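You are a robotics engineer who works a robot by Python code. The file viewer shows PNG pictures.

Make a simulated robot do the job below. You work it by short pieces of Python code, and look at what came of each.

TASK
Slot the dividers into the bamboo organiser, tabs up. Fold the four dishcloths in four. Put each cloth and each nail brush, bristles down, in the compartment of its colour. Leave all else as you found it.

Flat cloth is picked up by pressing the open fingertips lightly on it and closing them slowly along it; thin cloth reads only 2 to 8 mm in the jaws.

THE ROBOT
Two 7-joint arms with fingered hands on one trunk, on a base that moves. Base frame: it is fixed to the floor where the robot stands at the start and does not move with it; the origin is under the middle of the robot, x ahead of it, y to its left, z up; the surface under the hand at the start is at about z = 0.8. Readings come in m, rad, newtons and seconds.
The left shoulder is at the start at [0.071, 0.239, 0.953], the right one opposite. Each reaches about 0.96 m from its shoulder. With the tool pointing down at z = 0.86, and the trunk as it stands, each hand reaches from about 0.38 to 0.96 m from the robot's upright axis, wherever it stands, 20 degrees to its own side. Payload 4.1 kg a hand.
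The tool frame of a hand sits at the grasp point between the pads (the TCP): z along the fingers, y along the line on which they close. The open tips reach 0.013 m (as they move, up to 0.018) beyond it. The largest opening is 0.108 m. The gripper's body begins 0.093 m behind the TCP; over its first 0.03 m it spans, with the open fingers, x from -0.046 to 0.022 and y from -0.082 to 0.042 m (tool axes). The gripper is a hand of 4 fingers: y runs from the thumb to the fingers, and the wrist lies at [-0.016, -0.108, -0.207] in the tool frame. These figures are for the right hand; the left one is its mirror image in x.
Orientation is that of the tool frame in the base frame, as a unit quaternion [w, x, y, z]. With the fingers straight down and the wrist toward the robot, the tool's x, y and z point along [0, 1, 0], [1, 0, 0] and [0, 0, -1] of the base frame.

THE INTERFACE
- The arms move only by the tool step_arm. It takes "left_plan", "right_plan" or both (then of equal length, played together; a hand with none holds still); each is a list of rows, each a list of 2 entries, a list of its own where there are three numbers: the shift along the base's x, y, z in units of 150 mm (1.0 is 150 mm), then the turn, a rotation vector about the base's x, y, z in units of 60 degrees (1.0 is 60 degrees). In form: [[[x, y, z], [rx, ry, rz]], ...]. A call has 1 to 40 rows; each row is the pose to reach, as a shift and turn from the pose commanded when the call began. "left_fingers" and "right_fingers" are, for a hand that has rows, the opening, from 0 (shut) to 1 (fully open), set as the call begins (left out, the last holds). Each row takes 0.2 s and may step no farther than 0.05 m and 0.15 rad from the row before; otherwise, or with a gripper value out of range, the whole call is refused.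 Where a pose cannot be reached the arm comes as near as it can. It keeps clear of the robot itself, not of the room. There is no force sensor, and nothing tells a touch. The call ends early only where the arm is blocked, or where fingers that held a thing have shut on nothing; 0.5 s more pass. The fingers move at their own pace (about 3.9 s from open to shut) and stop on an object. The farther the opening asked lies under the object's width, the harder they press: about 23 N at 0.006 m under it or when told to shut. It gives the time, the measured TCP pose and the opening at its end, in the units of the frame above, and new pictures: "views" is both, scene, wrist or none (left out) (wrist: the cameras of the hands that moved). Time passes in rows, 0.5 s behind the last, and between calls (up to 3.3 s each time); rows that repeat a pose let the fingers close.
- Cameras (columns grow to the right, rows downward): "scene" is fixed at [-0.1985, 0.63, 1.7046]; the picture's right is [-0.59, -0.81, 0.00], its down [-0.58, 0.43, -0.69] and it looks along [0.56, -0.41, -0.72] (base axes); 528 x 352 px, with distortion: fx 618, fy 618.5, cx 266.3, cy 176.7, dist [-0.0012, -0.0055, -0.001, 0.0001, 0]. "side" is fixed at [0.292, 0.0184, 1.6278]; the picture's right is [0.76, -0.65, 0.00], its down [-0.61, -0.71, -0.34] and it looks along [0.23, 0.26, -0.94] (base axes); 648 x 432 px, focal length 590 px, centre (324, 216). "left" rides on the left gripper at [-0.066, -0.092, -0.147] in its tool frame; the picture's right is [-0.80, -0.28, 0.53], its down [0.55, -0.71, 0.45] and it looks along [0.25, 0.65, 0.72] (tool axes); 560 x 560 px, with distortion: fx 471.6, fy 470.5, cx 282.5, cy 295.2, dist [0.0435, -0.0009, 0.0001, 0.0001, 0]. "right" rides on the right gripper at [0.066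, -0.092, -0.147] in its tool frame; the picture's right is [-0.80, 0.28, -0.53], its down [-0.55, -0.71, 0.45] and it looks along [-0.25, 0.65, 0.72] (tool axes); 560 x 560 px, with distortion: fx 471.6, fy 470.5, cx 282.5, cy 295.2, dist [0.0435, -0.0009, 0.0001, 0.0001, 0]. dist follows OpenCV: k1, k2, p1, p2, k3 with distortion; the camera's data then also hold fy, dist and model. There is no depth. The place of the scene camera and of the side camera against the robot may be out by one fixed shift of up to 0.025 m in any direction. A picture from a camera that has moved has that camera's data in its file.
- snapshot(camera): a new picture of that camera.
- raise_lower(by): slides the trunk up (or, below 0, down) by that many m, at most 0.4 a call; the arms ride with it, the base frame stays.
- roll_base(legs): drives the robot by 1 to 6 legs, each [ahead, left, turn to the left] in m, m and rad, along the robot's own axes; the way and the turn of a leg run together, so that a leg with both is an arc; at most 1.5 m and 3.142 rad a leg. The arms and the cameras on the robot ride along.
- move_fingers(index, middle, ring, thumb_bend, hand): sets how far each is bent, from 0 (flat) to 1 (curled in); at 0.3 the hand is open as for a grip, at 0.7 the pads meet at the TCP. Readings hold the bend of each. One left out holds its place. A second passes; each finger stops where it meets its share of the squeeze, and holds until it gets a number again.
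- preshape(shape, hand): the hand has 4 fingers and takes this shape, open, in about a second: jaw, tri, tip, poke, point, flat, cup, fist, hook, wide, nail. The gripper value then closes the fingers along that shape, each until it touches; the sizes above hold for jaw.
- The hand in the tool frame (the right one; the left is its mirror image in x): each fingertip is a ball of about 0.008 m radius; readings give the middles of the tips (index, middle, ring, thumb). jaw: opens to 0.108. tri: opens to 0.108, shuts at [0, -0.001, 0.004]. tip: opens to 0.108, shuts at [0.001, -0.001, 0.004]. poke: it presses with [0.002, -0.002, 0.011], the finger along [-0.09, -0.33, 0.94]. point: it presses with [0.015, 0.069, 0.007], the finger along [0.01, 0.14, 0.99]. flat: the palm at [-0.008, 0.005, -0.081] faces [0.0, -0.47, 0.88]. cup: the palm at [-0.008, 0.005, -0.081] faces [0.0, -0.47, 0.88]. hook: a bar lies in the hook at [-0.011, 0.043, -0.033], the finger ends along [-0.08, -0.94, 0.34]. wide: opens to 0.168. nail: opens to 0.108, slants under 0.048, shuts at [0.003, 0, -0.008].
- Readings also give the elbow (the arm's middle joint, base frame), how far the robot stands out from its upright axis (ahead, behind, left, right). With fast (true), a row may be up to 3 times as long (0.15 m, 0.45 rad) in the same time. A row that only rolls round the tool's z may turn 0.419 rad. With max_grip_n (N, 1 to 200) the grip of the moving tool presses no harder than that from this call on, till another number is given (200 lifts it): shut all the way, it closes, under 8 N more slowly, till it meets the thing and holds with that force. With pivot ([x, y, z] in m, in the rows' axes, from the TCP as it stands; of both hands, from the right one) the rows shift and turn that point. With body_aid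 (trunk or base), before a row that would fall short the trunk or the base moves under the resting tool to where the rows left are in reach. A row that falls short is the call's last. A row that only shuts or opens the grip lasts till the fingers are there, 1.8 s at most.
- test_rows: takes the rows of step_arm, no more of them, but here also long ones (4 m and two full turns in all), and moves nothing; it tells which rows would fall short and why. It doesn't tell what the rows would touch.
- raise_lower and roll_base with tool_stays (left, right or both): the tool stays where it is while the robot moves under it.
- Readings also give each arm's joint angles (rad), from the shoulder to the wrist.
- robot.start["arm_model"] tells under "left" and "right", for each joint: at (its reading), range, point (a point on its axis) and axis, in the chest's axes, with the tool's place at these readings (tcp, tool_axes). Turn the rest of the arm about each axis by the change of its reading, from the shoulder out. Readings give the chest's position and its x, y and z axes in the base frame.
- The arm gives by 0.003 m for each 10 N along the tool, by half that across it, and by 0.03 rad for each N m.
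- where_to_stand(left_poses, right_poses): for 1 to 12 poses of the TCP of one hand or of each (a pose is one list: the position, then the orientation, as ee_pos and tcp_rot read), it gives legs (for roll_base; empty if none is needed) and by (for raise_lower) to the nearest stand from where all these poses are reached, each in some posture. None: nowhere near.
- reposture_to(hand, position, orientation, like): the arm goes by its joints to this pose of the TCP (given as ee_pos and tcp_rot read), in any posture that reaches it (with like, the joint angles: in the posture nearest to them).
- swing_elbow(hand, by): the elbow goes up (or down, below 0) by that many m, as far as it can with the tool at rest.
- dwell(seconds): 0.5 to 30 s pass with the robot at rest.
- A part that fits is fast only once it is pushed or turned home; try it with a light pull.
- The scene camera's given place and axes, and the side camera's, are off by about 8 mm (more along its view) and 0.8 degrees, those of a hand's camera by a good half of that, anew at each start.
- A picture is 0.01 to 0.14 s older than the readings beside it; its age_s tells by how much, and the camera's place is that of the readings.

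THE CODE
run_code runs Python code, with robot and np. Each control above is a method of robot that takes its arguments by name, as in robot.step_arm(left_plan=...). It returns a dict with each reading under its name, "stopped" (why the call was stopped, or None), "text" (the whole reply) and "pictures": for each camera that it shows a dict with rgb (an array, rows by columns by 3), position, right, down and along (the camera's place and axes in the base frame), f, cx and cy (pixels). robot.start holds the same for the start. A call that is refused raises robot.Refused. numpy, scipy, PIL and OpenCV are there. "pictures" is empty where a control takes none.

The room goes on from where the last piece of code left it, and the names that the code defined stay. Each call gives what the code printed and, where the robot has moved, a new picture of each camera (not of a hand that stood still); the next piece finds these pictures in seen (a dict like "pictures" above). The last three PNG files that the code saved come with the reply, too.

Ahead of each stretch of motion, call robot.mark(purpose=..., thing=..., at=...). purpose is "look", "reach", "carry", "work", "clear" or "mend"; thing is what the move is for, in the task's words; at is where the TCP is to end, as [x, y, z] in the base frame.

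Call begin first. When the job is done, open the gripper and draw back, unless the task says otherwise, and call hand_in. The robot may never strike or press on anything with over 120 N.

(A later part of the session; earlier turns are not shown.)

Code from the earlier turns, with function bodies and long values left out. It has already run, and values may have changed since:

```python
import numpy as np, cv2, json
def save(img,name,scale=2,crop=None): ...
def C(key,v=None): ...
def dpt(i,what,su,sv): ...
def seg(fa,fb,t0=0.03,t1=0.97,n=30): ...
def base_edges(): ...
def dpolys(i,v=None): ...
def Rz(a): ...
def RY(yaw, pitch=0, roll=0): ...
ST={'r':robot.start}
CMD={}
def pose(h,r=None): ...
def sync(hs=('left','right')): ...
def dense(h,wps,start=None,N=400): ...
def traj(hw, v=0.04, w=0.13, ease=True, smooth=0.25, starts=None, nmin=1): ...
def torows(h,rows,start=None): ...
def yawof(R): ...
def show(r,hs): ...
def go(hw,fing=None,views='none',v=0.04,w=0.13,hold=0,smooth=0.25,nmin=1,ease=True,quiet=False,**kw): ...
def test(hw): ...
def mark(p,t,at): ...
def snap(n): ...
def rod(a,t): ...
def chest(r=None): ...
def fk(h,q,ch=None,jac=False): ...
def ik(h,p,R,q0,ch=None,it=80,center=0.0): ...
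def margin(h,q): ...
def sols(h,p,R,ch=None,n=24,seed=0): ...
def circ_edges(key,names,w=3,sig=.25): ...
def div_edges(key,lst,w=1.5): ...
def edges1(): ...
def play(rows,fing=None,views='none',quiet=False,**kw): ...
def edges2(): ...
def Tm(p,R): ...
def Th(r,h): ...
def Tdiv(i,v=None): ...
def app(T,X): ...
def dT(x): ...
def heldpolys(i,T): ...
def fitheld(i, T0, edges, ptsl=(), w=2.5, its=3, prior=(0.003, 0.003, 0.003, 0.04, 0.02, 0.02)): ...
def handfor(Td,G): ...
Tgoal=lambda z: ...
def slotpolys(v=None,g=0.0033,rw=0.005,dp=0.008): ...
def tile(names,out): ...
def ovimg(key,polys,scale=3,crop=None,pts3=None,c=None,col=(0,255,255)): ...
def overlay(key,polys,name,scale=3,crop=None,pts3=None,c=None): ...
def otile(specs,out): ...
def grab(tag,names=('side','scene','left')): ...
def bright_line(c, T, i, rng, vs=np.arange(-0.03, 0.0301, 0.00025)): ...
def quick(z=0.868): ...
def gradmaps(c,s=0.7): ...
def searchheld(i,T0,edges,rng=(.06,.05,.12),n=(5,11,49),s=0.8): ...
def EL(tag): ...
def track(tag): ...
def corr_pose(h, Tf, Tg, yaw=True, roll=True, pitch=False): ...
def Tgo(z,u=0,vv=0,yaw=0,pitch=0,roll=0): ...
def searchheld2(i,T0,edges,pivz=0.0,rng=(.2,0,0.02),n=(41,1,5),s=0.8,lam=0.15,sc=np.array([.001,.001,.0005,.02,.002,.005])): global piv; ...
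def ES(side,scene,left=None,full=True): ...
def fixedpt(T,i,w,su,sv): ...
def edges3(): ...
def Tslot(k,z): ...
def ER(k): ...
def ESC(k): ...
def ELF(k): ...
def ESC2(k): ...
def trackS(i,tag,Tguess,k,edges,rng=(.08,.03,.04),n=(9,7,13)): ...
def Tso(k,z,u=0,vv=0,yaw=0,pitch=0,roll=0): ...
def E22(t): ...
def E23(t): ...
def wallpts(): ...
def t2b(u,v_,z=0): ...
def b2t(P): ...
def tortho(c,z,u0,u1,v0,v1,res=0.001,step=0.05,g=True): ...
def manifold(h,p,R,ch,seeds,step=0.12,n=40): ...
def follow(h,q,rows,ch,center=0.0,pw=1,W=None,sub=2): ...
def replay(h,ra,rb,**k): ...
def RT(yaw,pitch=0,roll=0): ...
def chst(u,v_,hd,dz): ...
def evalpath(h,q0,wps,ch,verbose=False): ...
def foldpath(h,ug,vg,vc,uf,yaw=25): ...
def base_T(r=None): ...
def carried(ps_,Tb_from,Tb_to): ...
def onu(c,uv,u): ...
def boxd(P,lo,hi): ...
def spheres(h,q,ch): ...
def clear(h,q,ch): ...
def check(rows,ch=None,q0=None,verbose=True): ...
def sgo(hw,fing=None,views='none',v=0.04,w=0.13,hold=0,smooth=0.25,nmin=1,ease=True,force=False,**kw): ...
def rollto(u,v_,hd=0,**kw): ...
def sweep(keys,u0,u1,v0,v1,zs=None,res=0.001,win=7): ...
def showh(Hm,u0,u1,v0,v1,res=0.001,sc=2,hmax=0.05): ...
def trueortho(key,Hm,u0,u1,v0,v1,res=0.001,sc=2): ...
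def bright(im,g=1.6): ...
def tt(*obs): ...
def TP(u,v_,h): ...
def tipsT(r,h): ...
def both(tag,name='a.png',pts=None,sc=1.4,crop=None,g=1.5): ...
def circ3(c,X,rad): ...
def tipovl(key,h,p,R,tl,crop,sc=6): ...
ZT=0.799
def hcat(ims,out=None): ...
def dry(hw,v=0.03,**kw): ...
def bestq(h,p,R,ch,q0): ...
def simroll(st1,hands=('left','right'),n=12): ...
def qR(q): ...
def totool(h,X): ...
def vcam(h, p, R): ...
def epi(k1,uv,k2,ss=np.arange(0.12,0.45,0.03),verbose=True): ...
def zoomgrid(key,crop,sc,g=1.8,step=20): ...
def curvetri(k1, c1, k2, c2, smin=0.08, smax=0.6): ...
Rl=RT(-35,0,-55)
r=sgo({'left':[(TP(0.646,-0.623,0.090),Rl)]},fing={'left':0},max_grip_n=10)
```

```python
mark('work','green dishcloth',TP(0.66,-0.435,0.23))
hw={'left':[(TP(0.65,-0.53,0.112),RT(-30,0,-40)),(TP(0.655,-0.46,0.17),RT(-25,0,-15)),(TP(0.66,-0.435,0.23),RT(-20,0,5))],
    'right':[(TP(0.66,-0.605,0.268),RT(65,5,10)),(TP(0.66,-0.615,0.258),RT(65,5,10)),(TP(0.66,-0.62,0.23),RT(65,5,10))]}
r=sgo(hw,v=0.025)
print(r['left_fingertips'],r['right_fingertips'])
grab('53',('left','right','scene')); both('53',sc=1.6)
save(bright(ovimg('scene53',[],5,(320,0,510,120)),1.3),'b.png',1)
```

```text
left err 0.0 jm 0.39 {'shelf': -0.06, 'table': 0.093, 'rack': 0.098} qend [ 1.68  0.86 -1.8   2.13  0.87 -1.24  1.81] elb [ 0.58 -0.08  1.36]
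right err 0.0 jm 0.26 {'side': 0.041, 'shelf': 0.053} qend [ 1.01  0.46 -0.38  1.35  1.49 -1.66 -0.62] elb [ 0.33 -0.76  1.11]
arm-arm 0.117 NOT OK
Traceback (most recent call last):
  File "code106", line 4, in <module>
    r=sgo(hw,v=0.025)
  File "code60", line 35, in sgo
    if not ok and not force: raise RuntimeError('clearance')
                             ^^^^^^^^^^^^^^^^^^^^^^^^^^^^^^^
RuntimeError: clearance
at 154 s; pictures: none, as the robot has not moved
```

```python
def swung(h,by,q=None,ch=None,pr=None):
    ch=ch or chest(); q=np.array(ST['r'][h+'_joint angles'] if q is None else q); p,R,ps=fk(h,q,ch)
    M=manifold(h,p,R,ch,[q],step=0.03,n=80); z=ps[3][2]+by
    b=min(M,key=lambda m:abs(m[1][2]-z)+0.01*np.linalg.norm(m[0]-q)); return b[0]
for by in(0,-0.06,-0.12):
    q=swung('left',by); print('by',by,np.round(q,2),np.round(b2t(fk('left',q,chest())[2][3]),2))
    for rl,hh in((5,0.21),(-15,0.21)):
        hw={'left':[(TP(0.65,-0.53,0.112),RT(-30,0,-40)),(TP(0.655,-0.46,0.16),RT(-25,0,(rl-40)/2)),(TP(0.66,-0.435,hh),RT(-20,0,rl))],
        'right':[(TP(0.66,-0.605,0.268),RT(65,5,10)),(TP(0.66,-0.615,0.25),RT(65,5,10)),(TP(0.66,-0.62,hh),RT(65,5,10))]}
        dry(hw,q0={'left':q})
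```

```text
by 0 [ 1.04  0.56 -1.5   1.42  0.48 -0.08  1.92] [ 0.55 -0.11  1.1 ]
left err 0.0 jm 0.4 {'shelf': -0.044, 'table': 0.094, 'rack': 0.099} qend [ 1.64  0.84 -1.8   2.11  0.83 -1.24  1.83] elb [ 0.59 -0.08  1.34]
right err 0.0 jm 0.26 {'side': 0.045, 'shelf': 0.053} qend [ 0.98  0.45 -0.38  1.34  1.47 -1.65 -0.65] elb [ 0.33 -0.76  1.1 ]
arm-arm 0.117 NOT OK
left err 0.0 jm 0.37 {'shelf': -0.004, 'table': 0.093, 'rack': 0.099} qend [ 1.46  1.01 -1.69  2.15  0.66 -0.97  1.92] elb [ 0.58 -0.01  1.3 ]
right err 0.0 jm 0.26 {'side': 0.046, 'shelf': 0.053} qend [ 0.98  0.44 -0.37  1.34  1.46 -1.65 -0.65] elb [ 0.33 -0.76  1.1 ]
arm-arm 0.117 NOT OK
by -0.06 [ 0.85  0.48 -1.11  1.5   0.98 -0.39  1.17] [ 0.52 -0.1   1.04]
left err 0.0 jm 0.37 {'shelf': 0.096, 'table': 0.094, 'org': 0.079, 'rack': 0.099} qend [ 1.15  0.74 -1.2   2.08  0.67 -1.64  1.46] elb [ 0.58 -0.06  1.17]
right err 0.0 jm 0.26 {'side': 0.045, 'shelf': 0.053} qend [ 0.98  0.45 -0.38  1.34  1.47 -1.65 -0.65] elb [ 0.33 -0.76  1.1 ]
arm-arm 0.117 OK
left err 0.0 jm 0.38 {'table': 0.093, 'org': 0.079, 'rack': 0.099} qend [ 0.97  0.85 -1.05  2.14  0.66 -1.33  1.52] elb [0.55 0.   1.14]
right err 0.0 jm 0.26 {'side': 0.046, 'shelf': 0.053} qend [ 0.98  0.44 -0.37  1.34  1.46 -1.65 -0.65] elb [ 0.33 -0.76  1.1 ]
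arm-arm 0.117 OK
by -0.12 [ 0.68  0.32 -0.75  1.49  0.98 -0.67  0.86] [ 0.47 -0.13  0.98]
left err 0.0 jm 0.2 {'shelf': 0.096, 'table': 0.094, 'org': 0.021, 'rack': 0.052} qend [ 0.95  0.59 -0.94  2.05  0.52 -1.8   1.24] elb [ 0.55 -0.08  1.09]
right err 0.0 jm 0.26 {'side': 0.045, 'shelf': 0.053} qend [ 0.98  0.45 -0.38  1.34  1.47 -1.65 -0.65] elb [ 0.33 -0.76  1.1 ]
arm-arm 0.117 OK
left err 0.0 jm 0.4 {'table': 0.093, 'org': 0.021, 'rack': 0.052} qend [ 0.78  0.65 -0.76  2.12  0.58 -1.54  1.28] elb [ 0.52 -0.03  1.06]
right err 0.0 jm 0.26 {'side': 0.046, 'shelf': 0.053} qend [ 0.98  0.44 -0.37  1.34  1.46 -1.65 -0.65] elb [ 0.33 -0.76  1.1 ]
arm-arm 0.117 OK
at 154 s; pictures: none, as the robot has not moved
```

```python
def swing(h,by):
    r=robot.swing_elbow(hand=h,by=by); ST['r']=r; print('elbow',np.round(b2t(r[h+'_elbow']),3),r[h+'_joint angles'],r['stopped'],np.round((np.array(r[h+'_ee_pos'])-CMD[h][0])*1e3,1)); return r
swing('left',-0.06)
hw={'left':[(TP(0.65,-0.53,0.112),RT(-30,0,-40)),(TP(0.655,-0.46,0.165),RT(-25,0,-20)),(TP(0.66,-0.435,0.22),RT(-20,0,0))],
    'right':[(TP(0.66,-0.605,0.268),RT(65,5,10)),(TP(0.66,-0.615,0.253),RT(65,5,10)),(TP(0.66,-0.62,0.22),RT(65,5,10))]}
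r=sgo(hw,v=0.025)
print(r['left_fingertips'],r['right_fingertips'])
grab('53',('left','right','scene')); both('53',sc=1.6)
save(bright(ovimg('scene53',[],5,(320,0,510,120)),1.3),'b.png',1)
```

```text
elbow [ 0.52  -0.102  1.045] [0.86, 0.483, -1.121, 1.499, 0.979, -0.386, 1.176] None [ 0.2 -1.4  0.3]
left err 0.0 jm 0.4 {'shelf': 0.087, 'table': 0.093, 'org': 0.081, 'rack': 0.098} qend [ 1.13  0.78 -1.16  2.11  0.69 -1.57  1.49] elb [ 0.58 -0.04  1.18]
right err 0.0 jm 0.26 {'side': 0.042, 'shelf': 0.053} qend [ 1.    0.46 -0.38  1.35  1.48 -1.65 -0.63] elb [ 0.33 -0.76  1.1 ]
arm-arm 0.117 OK
left pos [ 0.7484 -0.2559  1.0193] err mm [-0.1 -1.9  0.3] rot err [-0.001  0.001 -0.001] w 0.0 bend [0.69, 0.71, 1.0, 0.7] q [1.126, 0.771, -1.147, 2.115, 0.693, -1.592, 1.482] elbow [0.566, 0.101, 1.173]
right pos [ 0.7951 -0.4324  1.0187] err mm [-0.2  0.6 -0.3] rot err [ 0.006  0.    -0.002] w 0.0 bend [0.71, 0.72, 1.0, 0.65] q [0.974, 0.408, -0.295, 1.363, 1.414, -1.716, -0.632] elbow [0.505, -0.639, 1.09]
t 158.7 stopped None
[[-0.0126, 0.0051, 0.0045], [0.0097, 0.0042, 0.0055], [0.0268, -0.0052, -0.0715], [-0.0002, -0.0069, 0.0035]] [[0.0103, 0.001, 0.0034], [-0.01, -0.0003, 0.0041], [-0.0268, -0.0053, -0.0712], [0.0006, -0.0153, 0.0025]]
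at 159 s; pictures: scene, right, left, side, a.png, b.png
```

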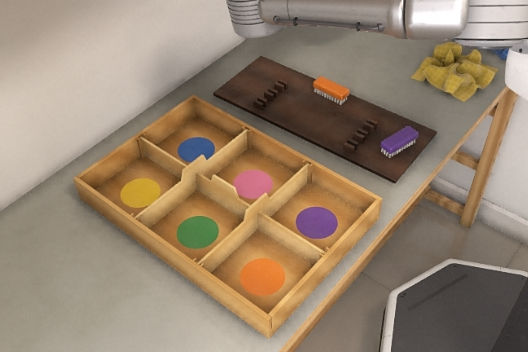

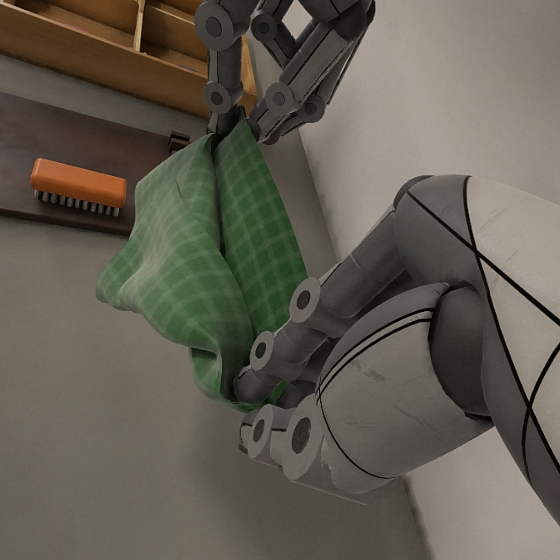

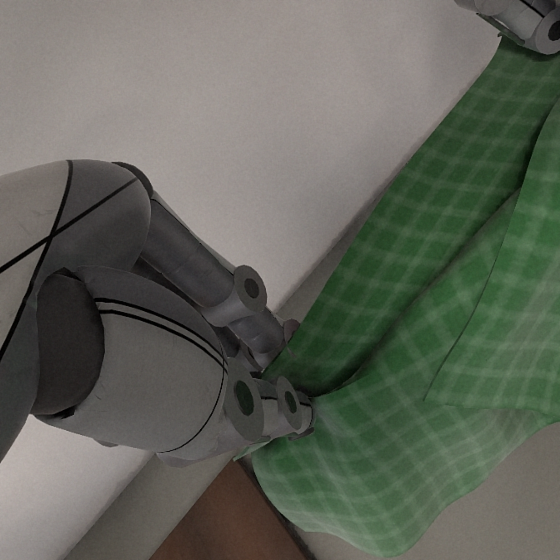

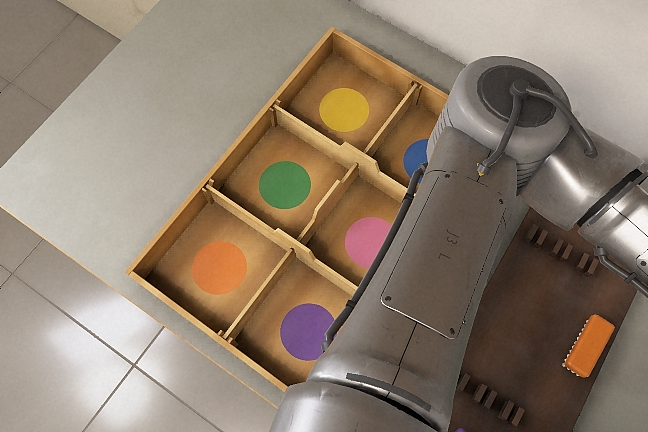

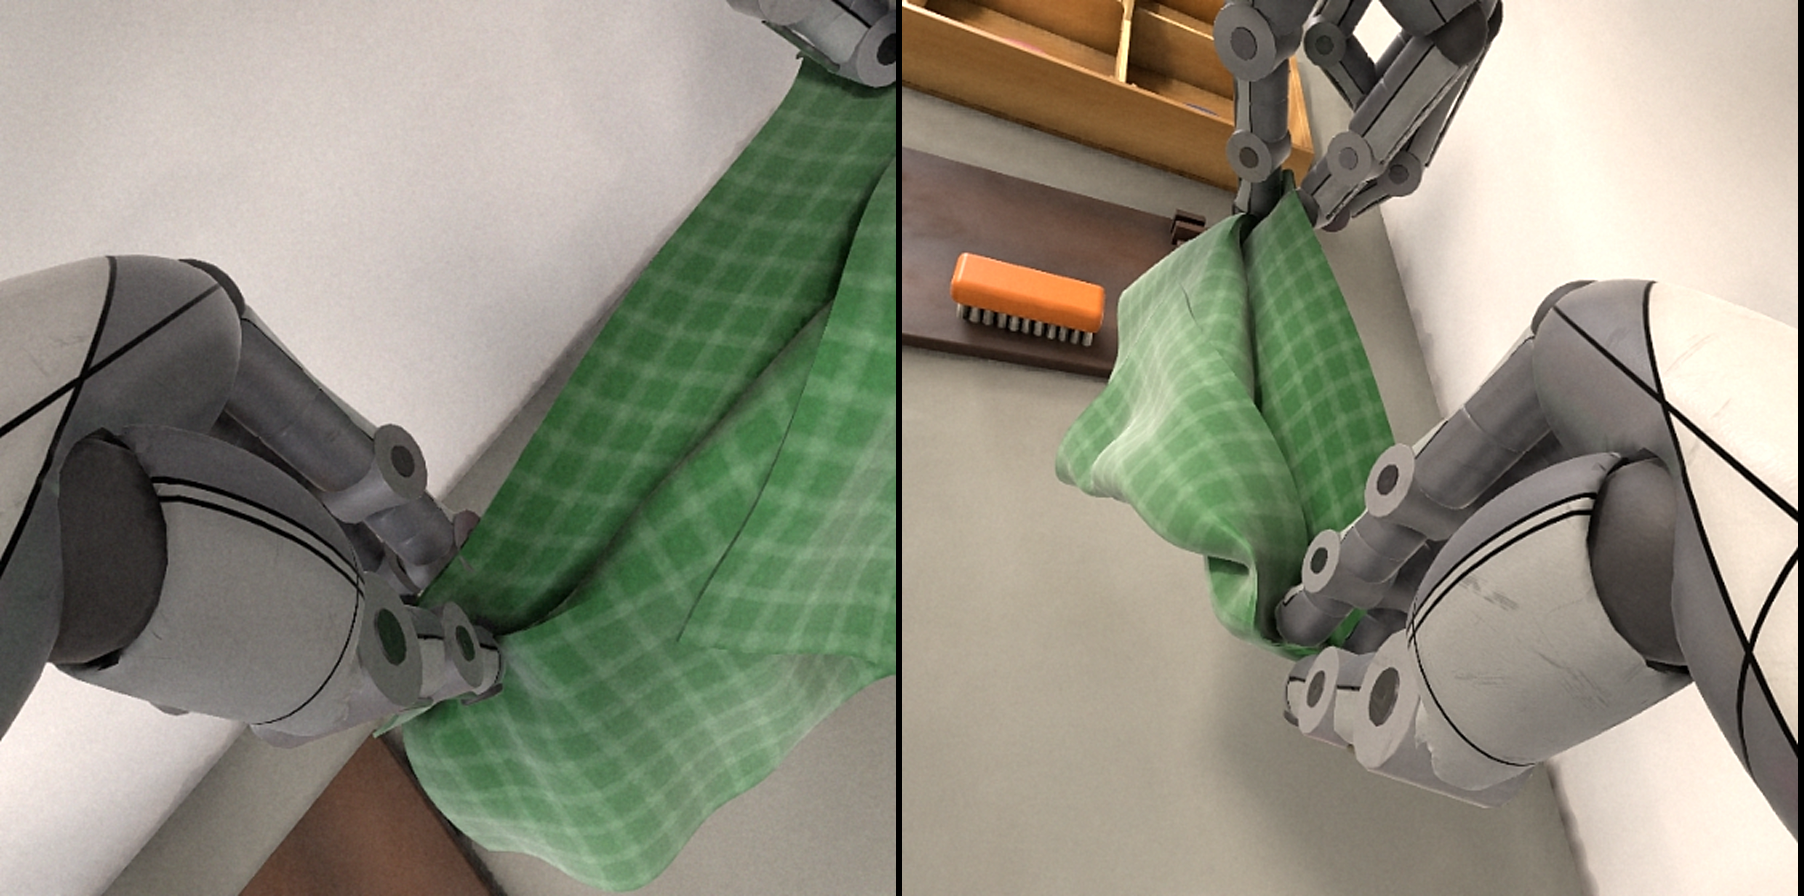

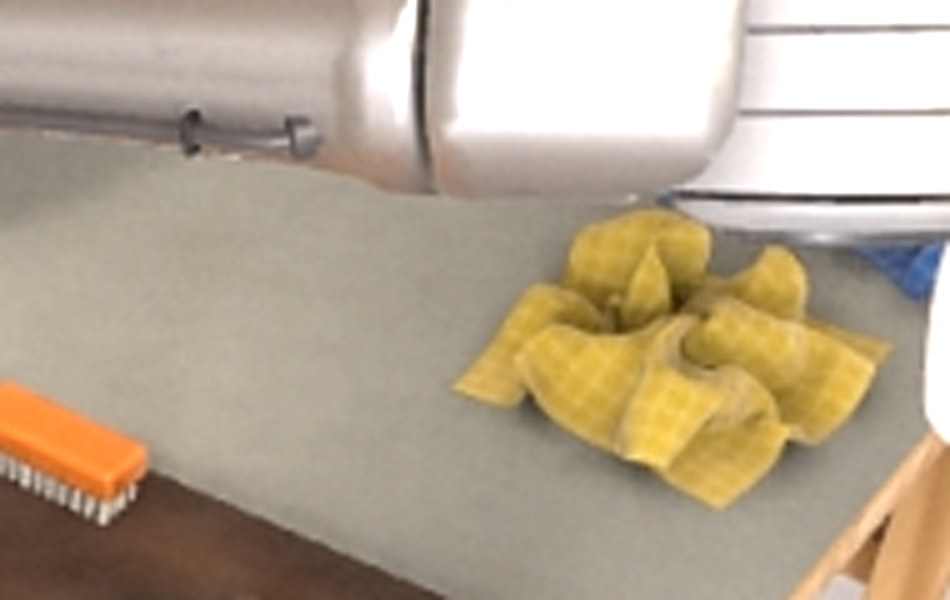

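```python
def laypath(yawR,uend=0.77):
    us=[0.59,0.63,0.69,0.74,uend]; hs=[0.23,0.17,0.11,0.06,0.03]
    return {'left':[(TP(u,-0.435,h),RT(-20,0,-3)) for u,h in zip(us,hs)],'right':[(TP(u,-0.62,h),RT(y,0,10)) for u,h,y in zip(us,hs,yawR)]}
for y in([70,75,80,80,80],[80,90,95,95,95],[65,60,55,50,45]): dry(laypath(y))
```

```text
left err 0.0 jm 0.25 {'back': 0.069, 'shelf': 0.082, 'table': 0.078, 'rack': 0.061} qend [ 0.96  0.65 -1.3   1.53  0.5  -1.03  1.35] elb [ 0.55 -0.06  1.09]
right err 0.0845 jm 0.21 {'side': 0.034, 'back': 0.092, 'shelf': 0.09, 'table': 0.088} qend [ 1.27  0.15 -0.76  0.31  1.59 -1.5  -1.44] elb [ 0.41 -0.63  1.16]
arm-arm 0.095 NOT OK
left err 0.0 jm 0.25 {'back': 0.069, 'shelf': 0.082, 'table': 0.078, 'rack': 0.061} qend [ 0.96  0.65 -1.3   1.53  0.5  -1.03  1.35] elb [ 0.55 -0.06  1.09]
right err 0.104 jm 0.14 {'side': 0.039, 'back': 0.084, 'shelf': 0.09} qend [ 1.26  0.19 -0.81  0.44  1.58 -1.64 -1.55] elb [ 0.4  -0.65  1.16]
arm-arm 0.088 NOT OK
left err 0.0 jm 0.25 {'back': 0.069, 'shelf': 0.082, 'table': 0.078, 'rack': 0.061} qend [ 0.96  0.65 -1.3   1.53  0.5  -1.03  1.35] elb [ 0.55 -0.06  1.09]
right err 0.0358 jm 0.24 {'side': 0.031, 'back': 0.08, 'shelf': 0.09, 'table': 0.073} qend [ 1.09  0.3  -0.81  0.75  1.52 -1.09 -0.72] elb [ 0.37 -0.7   1.11]
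arm-arm 0.122 NOT OK
at 159 s; pictures: none, as the robot has not moved
```

```python
def laypath(yawR):
    uL=[0.59,0.63,0.68,0.725,0.755]; uR=[0.57,0.60,0.64,0.68,0.705]; hs=[0.23,0.17,0.11,0.06,0.028]
    return {'left':[(TP(u,-0.43,h),RT(-20,0,-3)) for u,h in zip(uL,hs)],'right':[(TP(u,-0.43-np.sqrt(0.185**2-(u-ul)**2),h),RT(y,0,10)) for u,ul,h,y in zip(uR,uL,hs,yawR)]}
for y in([70,72,72,70,65],[65,60,55,50,45]): dry(laypath(y))
```

```text
left err 0.0 jm 0.23 {'back': 0.084, 'shelf': 0.081, 'table': 0.076, 'rack': 0.056} qend [ 0.94  0.67 -1.3   1.58  0.47 -1.05  1.38] elb [ 0.55 -0.05  1.09]
right err 0.0 jm 0.2 {'side': 0.026, 'shelf': 0.089, 'table': 0.073} qend [ 1.08  0.22 -0.54  0.63  1.37 -1.39 -1.1 ] elb [ 0.38 -0.67  1.1 ]
arm-arm 0.122 OK
left err 0.0 jm 0.23 {'back': 0.084, 'shelf': 0.081, 'table': 0.076, 'rack': 0.056} qend [ 0.94  0.67 -1.3   1.58  0.47 -1.05  1.38] elb [ 0.55 -0.05  1.09]
right err 0.0 jm 0.23 {'side': 0.024, 'shelf': 0.089, 'table': 0.073} qend [ 0.88  0.28 -0.5   1.05  1.16 -1.27 -0.6 ] elb [ 0.32 -0.7   1.04]
arm-arm 0.128 OK
at 159 s; pictures: none, as the robot has not moved
```

```python
mark('work','green dishcloth',TP(0.755,-0.43,0.028))
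r=sgo(laypath([68,70,68,64,60]),v=0.028)
grab('54',('left','right','scene')); both('54',sc=1.6)
hcat([bright(tortho(C(k),ZT,0.45,0.89,-0.78,-0.34,res=0.0007),1.4) for k in('left54','right54','scene54')],'b.png');
```

```text
left err 0.0 jm 0.23 {'back': 0.084, 'shelf': 0.081, 'table': 0.076, 'rack': 0.056} qend [ 0.94  0.67 -1.3   1.58  0.47 -1.05  1.38] elb [ 0.55 -0.05  1.09]
right err 0.0 jm 0.22 {'side': 0.024, 'shelf': 0.089, 'table': 0.073} qend [ 1.02  0.25 -0.53  0.78  1.32 -1.36 -0.96] elb [ 0.36 -0.68  1.08]
arm-arm 0.124 OK
left pos [ 0.8382 -0.2273  0.8275] err mm [-1.  -2.1  0.5] rot err [0.002 0.003 0.   ] w 0.0 bend [0.69, 0.71, 1.0, 0.7] q [0.925, 0.66, -1.274, 1.595, 0.466, -1.079, 1.365] elbow [0.537, 0.087, 1.087]
right pos [ 0.8359 -0.4094  0.8264] err mm [ 0.1  0.8 -0.6] rot err [0.002 0.005 0.002] w 0.0 bend [0.71, 0.72, 1.0, 0.65] q [1.009, 0.251, -0.527, 0.801, 1.319, -1.367, -0.951] elbow [0.516, -0.573, 1.08]
t 162.2 stopped None
at 162 s; pictures: scene, right, left, side, a.png, b.png
```

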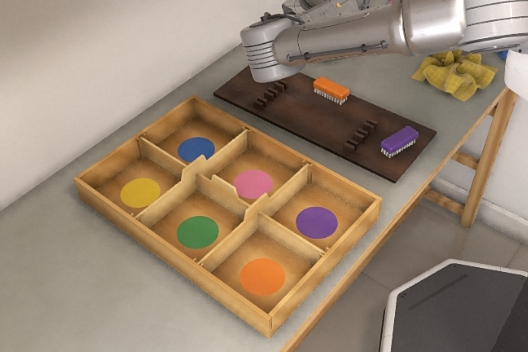

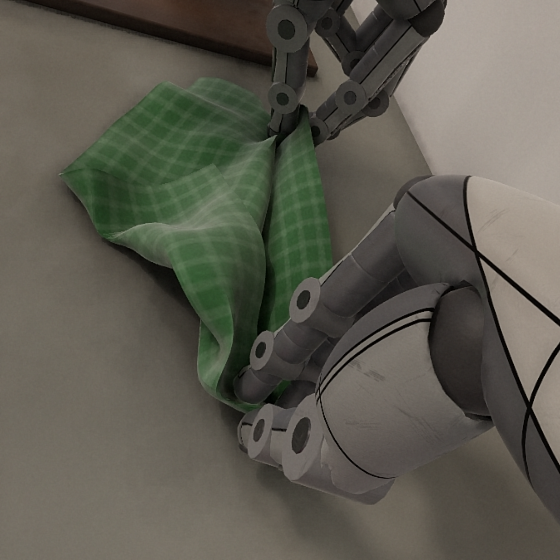

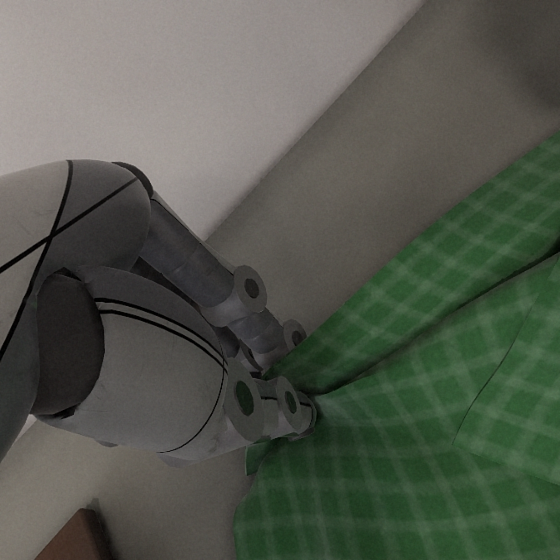

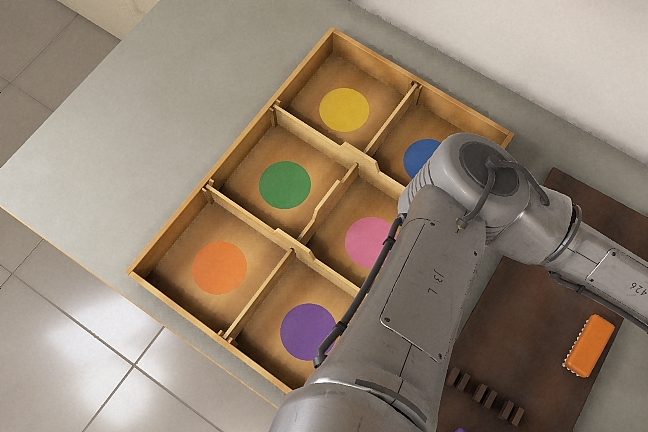

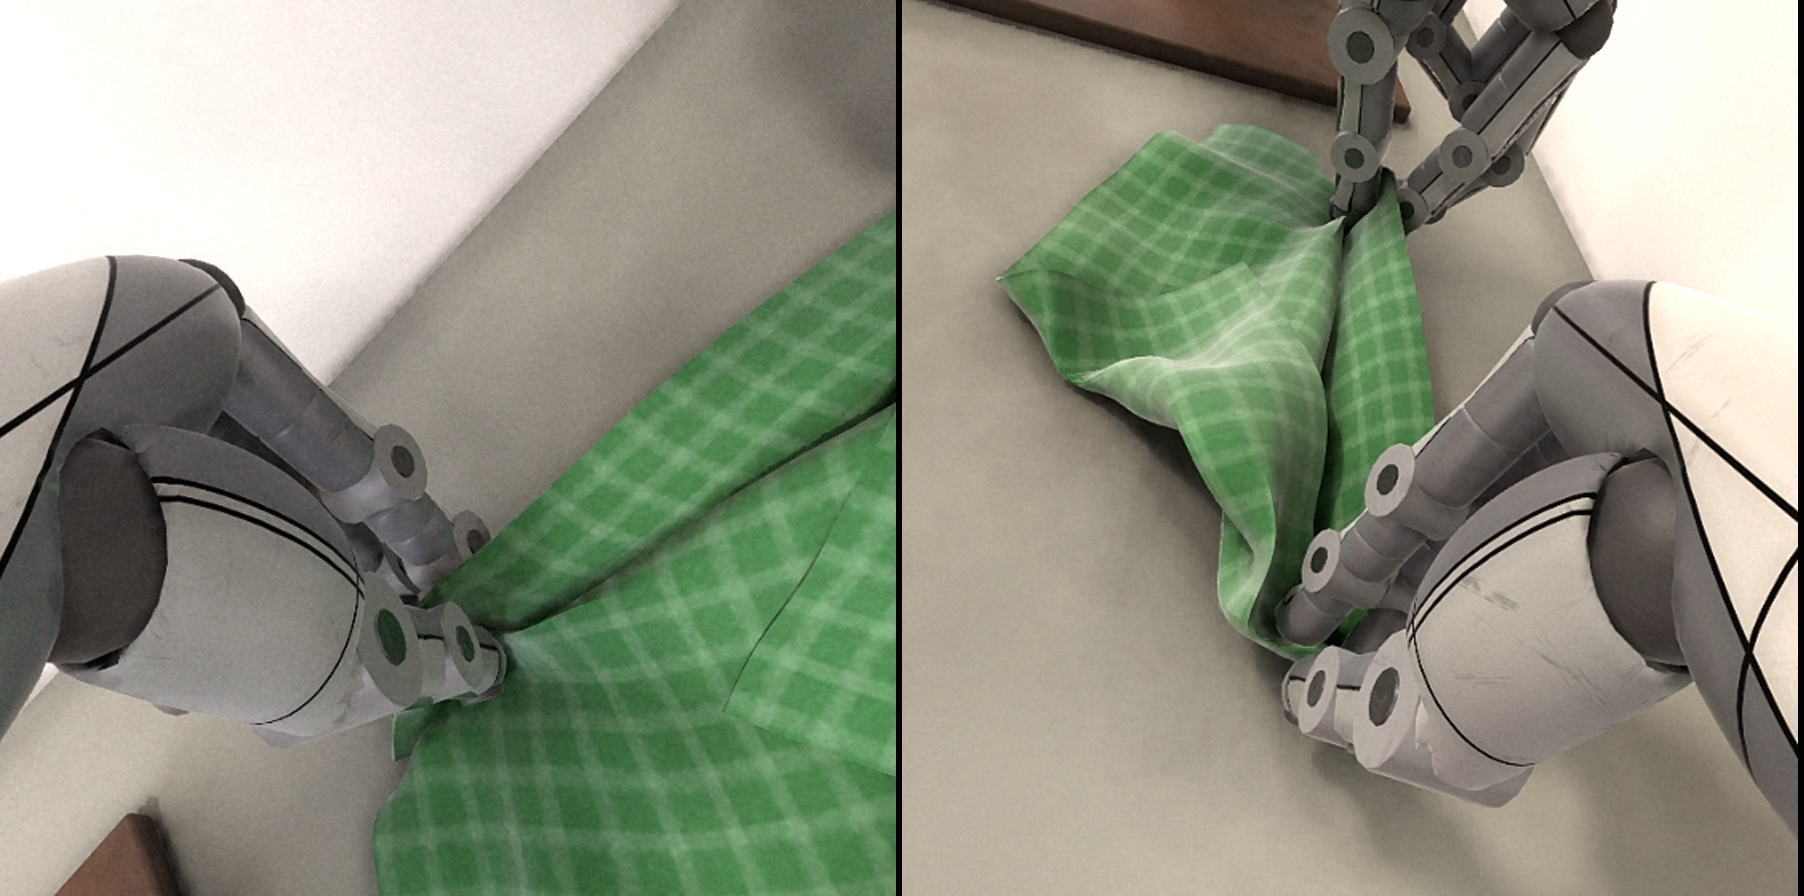

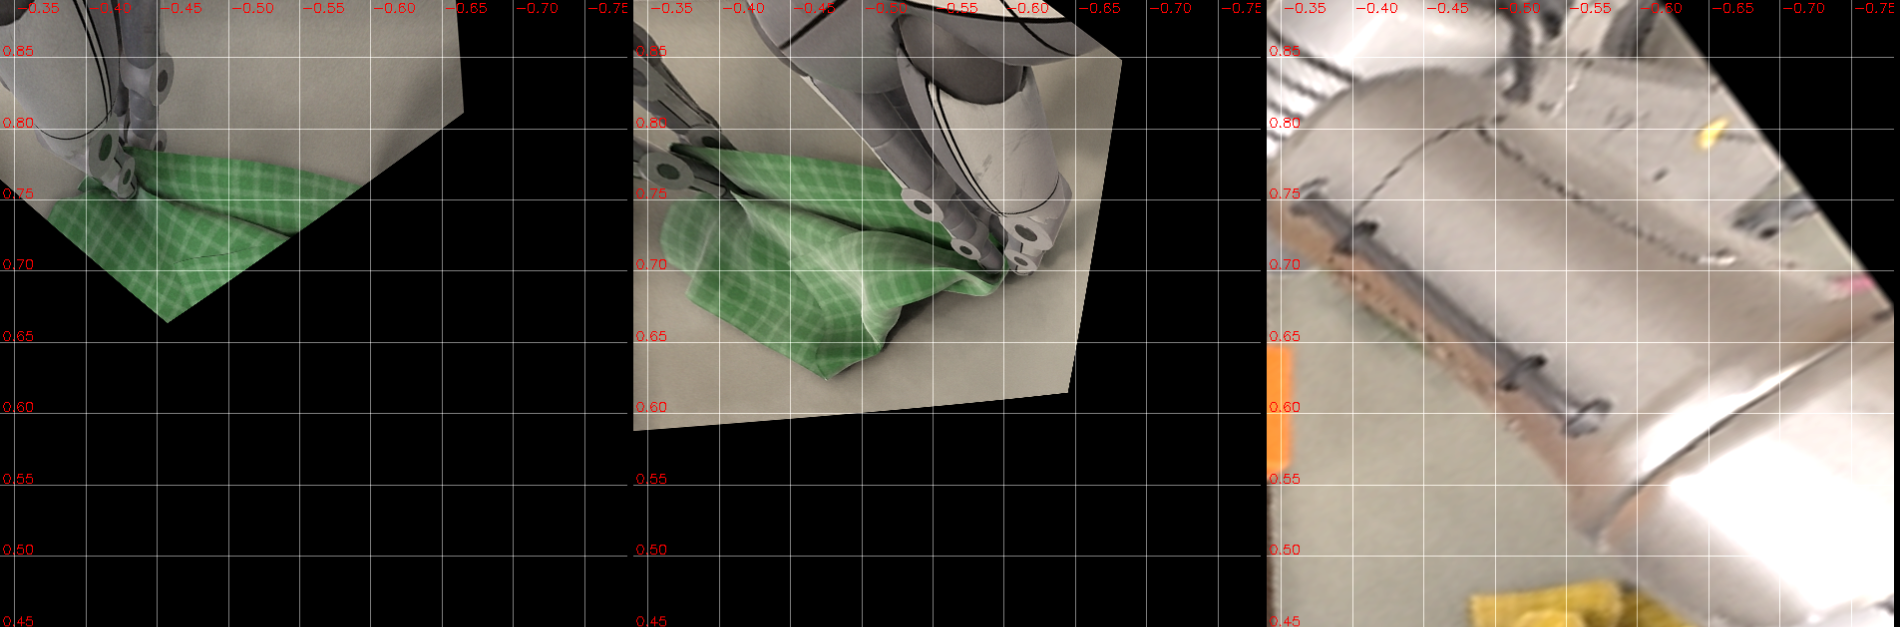

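```python
mark('clear','green dishcloth',TP(0.68,-0.63,0.13))
r=sgo({'right':[CMD['right']]},fing={'right':0.25})
r=sgo({'right':[(TP(0.70,-0.615,0.075),RT(55,0,5)),(TP(0.68,-0.63,0.13),RT(25,0,0))]},v=0.025)
grab('55',('left','right','scene')); both('55',sc=1.6)
hcat([bright(tortho(C(k),ZT,0.50,0.89,-0.75,-0.34,res=0.0005),1.4) for k in('left55','right55')],'b.png');
```

```text
right err 0.0 jm 0.65 {'side': 0.092, 'table': 0.073} qend [ 1.02  0.25 -0.53  0.78  1.32 -1.36 -0.96] elb [ 0.36 -0.68  1.08]
arm-arm 0.124 OK
right pos [ 0.836  -0.4105  0.826 ] err mm [ 0.2 -0.3 -1. ] rot err [-0.003  0.004  0.002] w 0.0277 bend [0.6, 0.6, 0.95, 0.6] q [1.009, 0.253, -0.527, 0.803, 1.318, -1.367, -0.949] elbow [0.516, -0.573, 1.08]
t 163.7 stopped None
right err 0.0 jm 0.65 {'side': 0.057, 'table': 0.081} qend [ 0.76  0.41 -0.52  1.62  0.78 -1.36  0.01] elb [ 0.27 -0.75  1.02]
arm-arm 0.118 OK
right pos [ 0.8167 -0.4386  0.9288] err mm [-0.5 -1.  -0.2] rot err [-0.001 -0.002 -0.001] w 0.0277 bend [0.6, 0.6, 0.95, 0.6] q [0.744, 0.405, -0.497, 1.637, 0.771, -1.372, 0.003] elbow [0.447, -0.65, 1.015]
t 165.9 stopped None
at 166 s; pictures: scene, right, side, a.png, b.png
```

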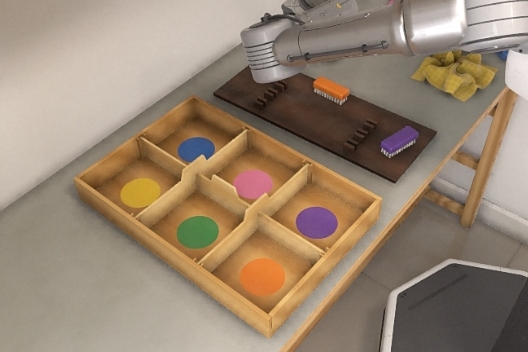

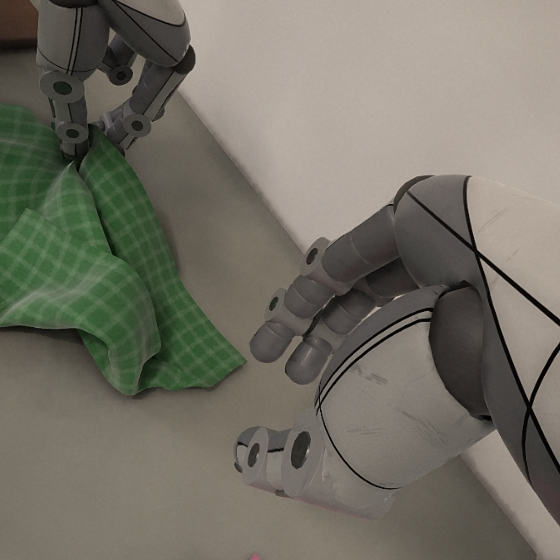

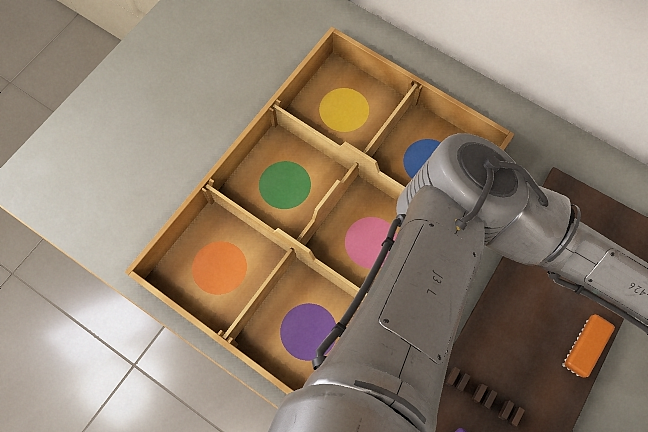

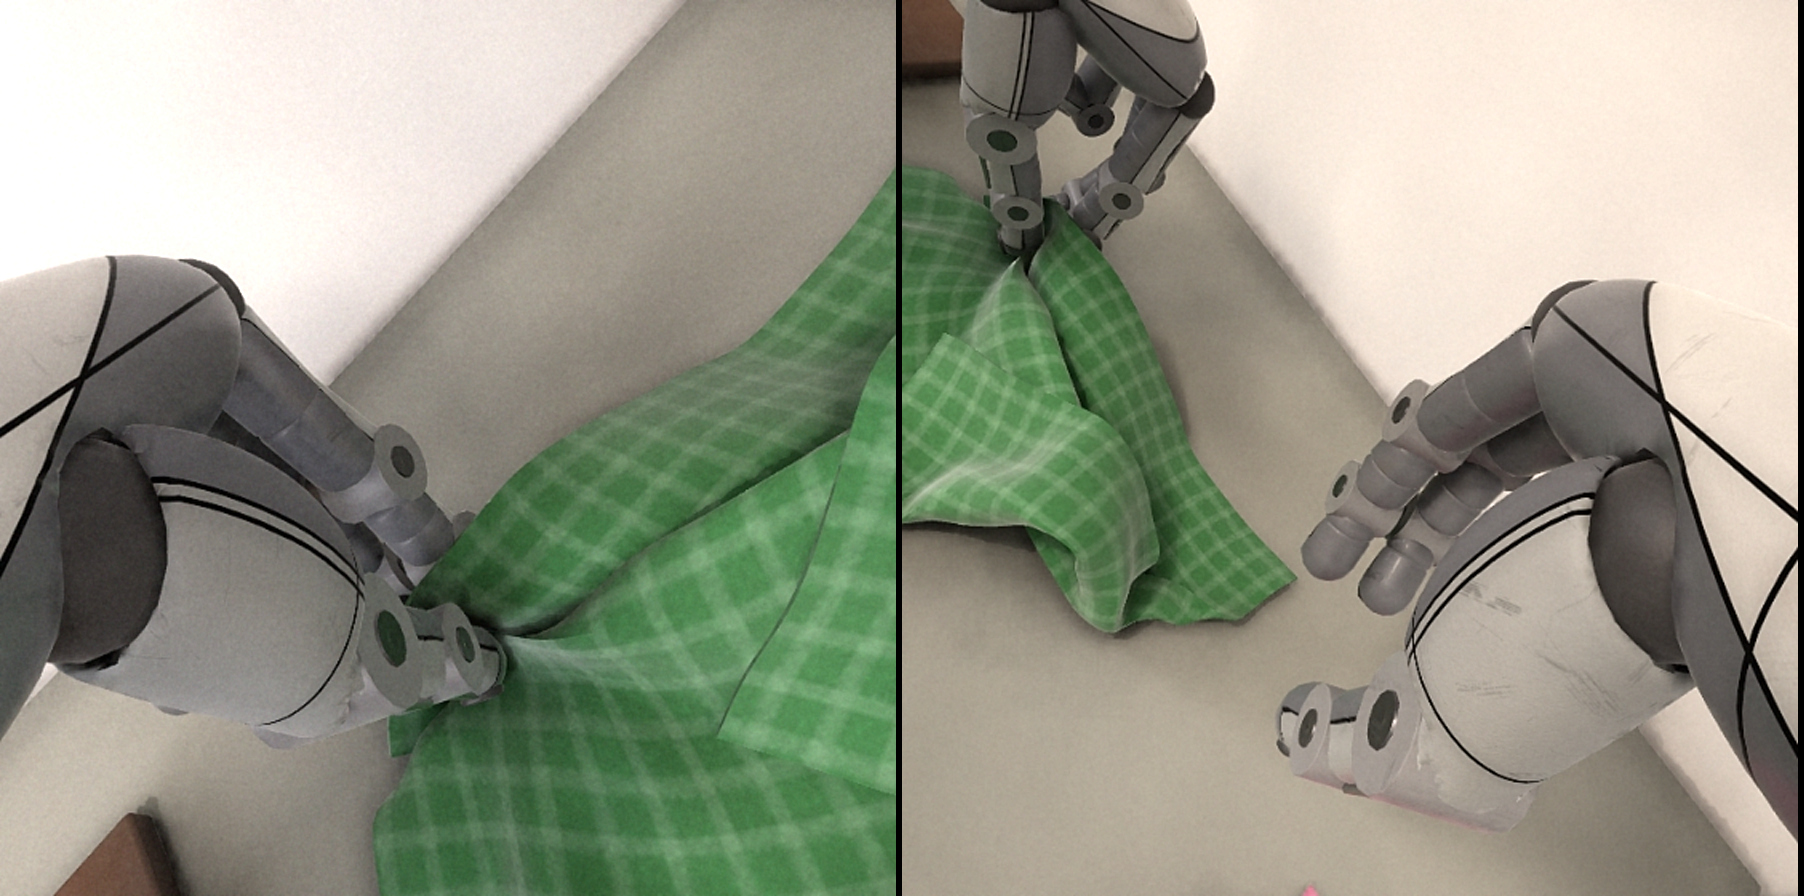

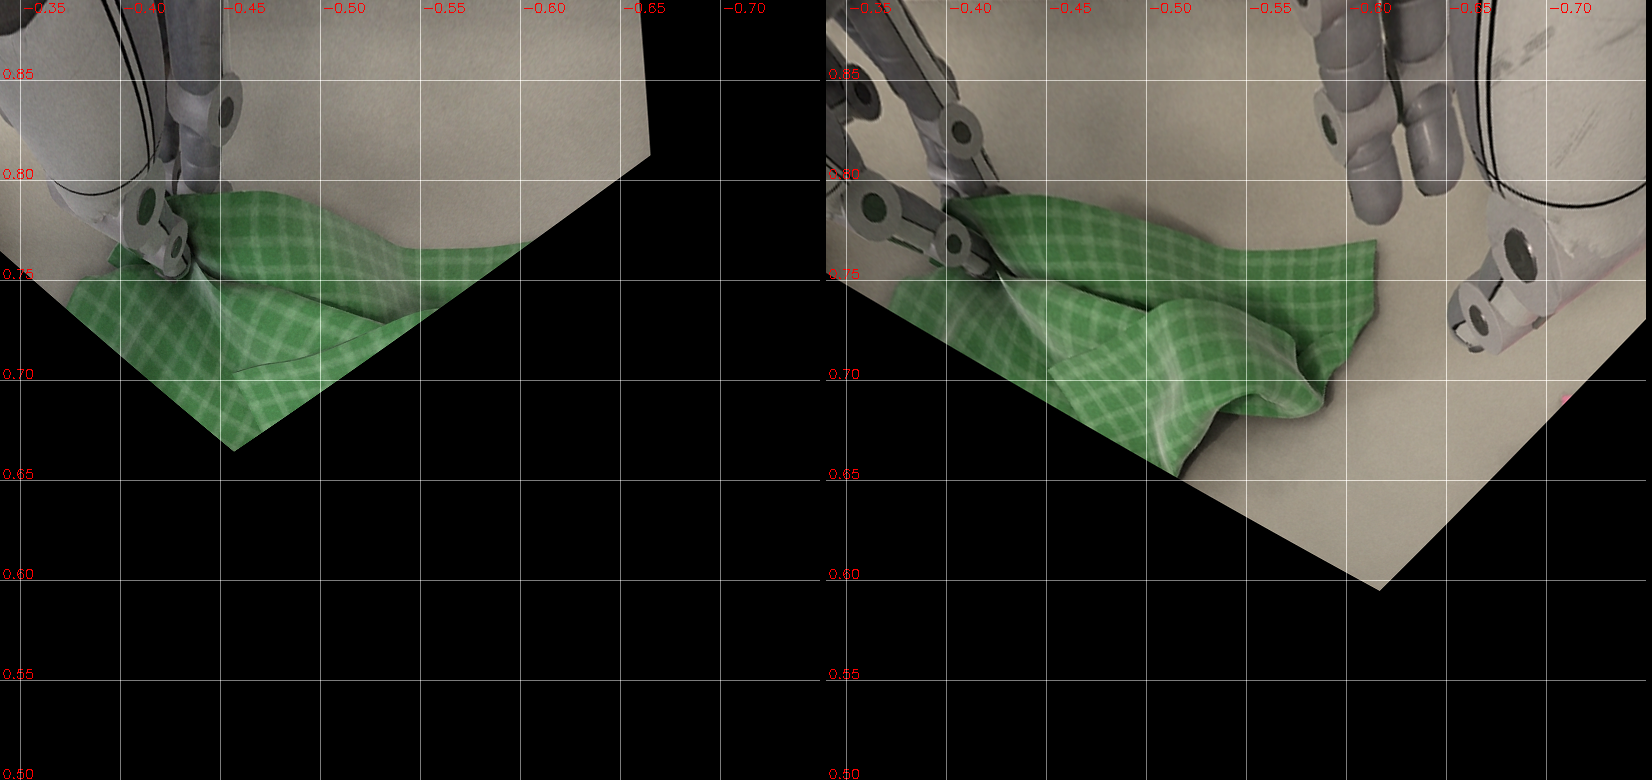

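```python
Rr=RT(30); tp=np.array(ST['r']['right_fingertips'])[3]
pA=TP(0.747,-0.597,0)-Rr@np.array([tp[0],tp[1],0]); pA[2]=0.8135
mark('reach','green dishcloth',pA)
r=sgo({'right':[(pA+[0,0,0.035],Rr),(pA,Rr,0.012)]},v=0.03)
mark('work','green dishcloth',TP(0.755,-0.435,0.09))
r=sgo({'left':[(TP(0.755,-0.435,0.09),RT(-20,0,-3))]},v=0.02)
grab('56',('left','right')); both('56',sc=1.6)
hcat([zoomgrid('left56',(340,60,560,320),3.5,1.9),zoomgrid('right56',(140,260,400,520),3.5,1.9)],'b.png');
```

```text
right err 0.0 jm 0.59 {'side': 0.065, 'back': 0.073, 'table': 0.064} qend [ 0.91  0.19 -0.61  0.98  0.84 -1.   -0.29] elb [ 0.34 -0.66  1.04]
arm-arm 0.063 OK
right pos [ 0.8878 -0.373   0.8137] err mm [-0.7 -0.5  0.2] rot err [-0.002  0.001  0.003] w 0.0277 bend [0.6, 0.6, 0.95, 0.6] q [0.895, 0.192, -0.607, 1.009, 0.833, -1.018, -0.288] elbow [0.49, -0.558, 1.036]
t 168.2 stopped None
left err 0.0 jm 0.83 {'back': 0.084, 'table': 0.082, 'rack': 0.06} qend [ 1.    0.71 -1.24  1.69  0.56 -1.16  1.34] elb [ 0.56 -0.05  1.12]
arm-arm 0.066 OK
left pos [ 0.8402 -0.2311  0.8881] err mm [-0.2 -1.1 -0.9] rot err [-0.003  0.002  0.   ] w 0.0 bend [0.69, 0.71, 1.0, 0.7] q [0.997, 0.709, -1.241, 1.696, 0.552, -1.169, 1.356] elbow [0.549, 0.095, 1.119]
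t 169.7 stopped None
at 170 s; pictures: scene, right, left, side, a.png, b.png
```

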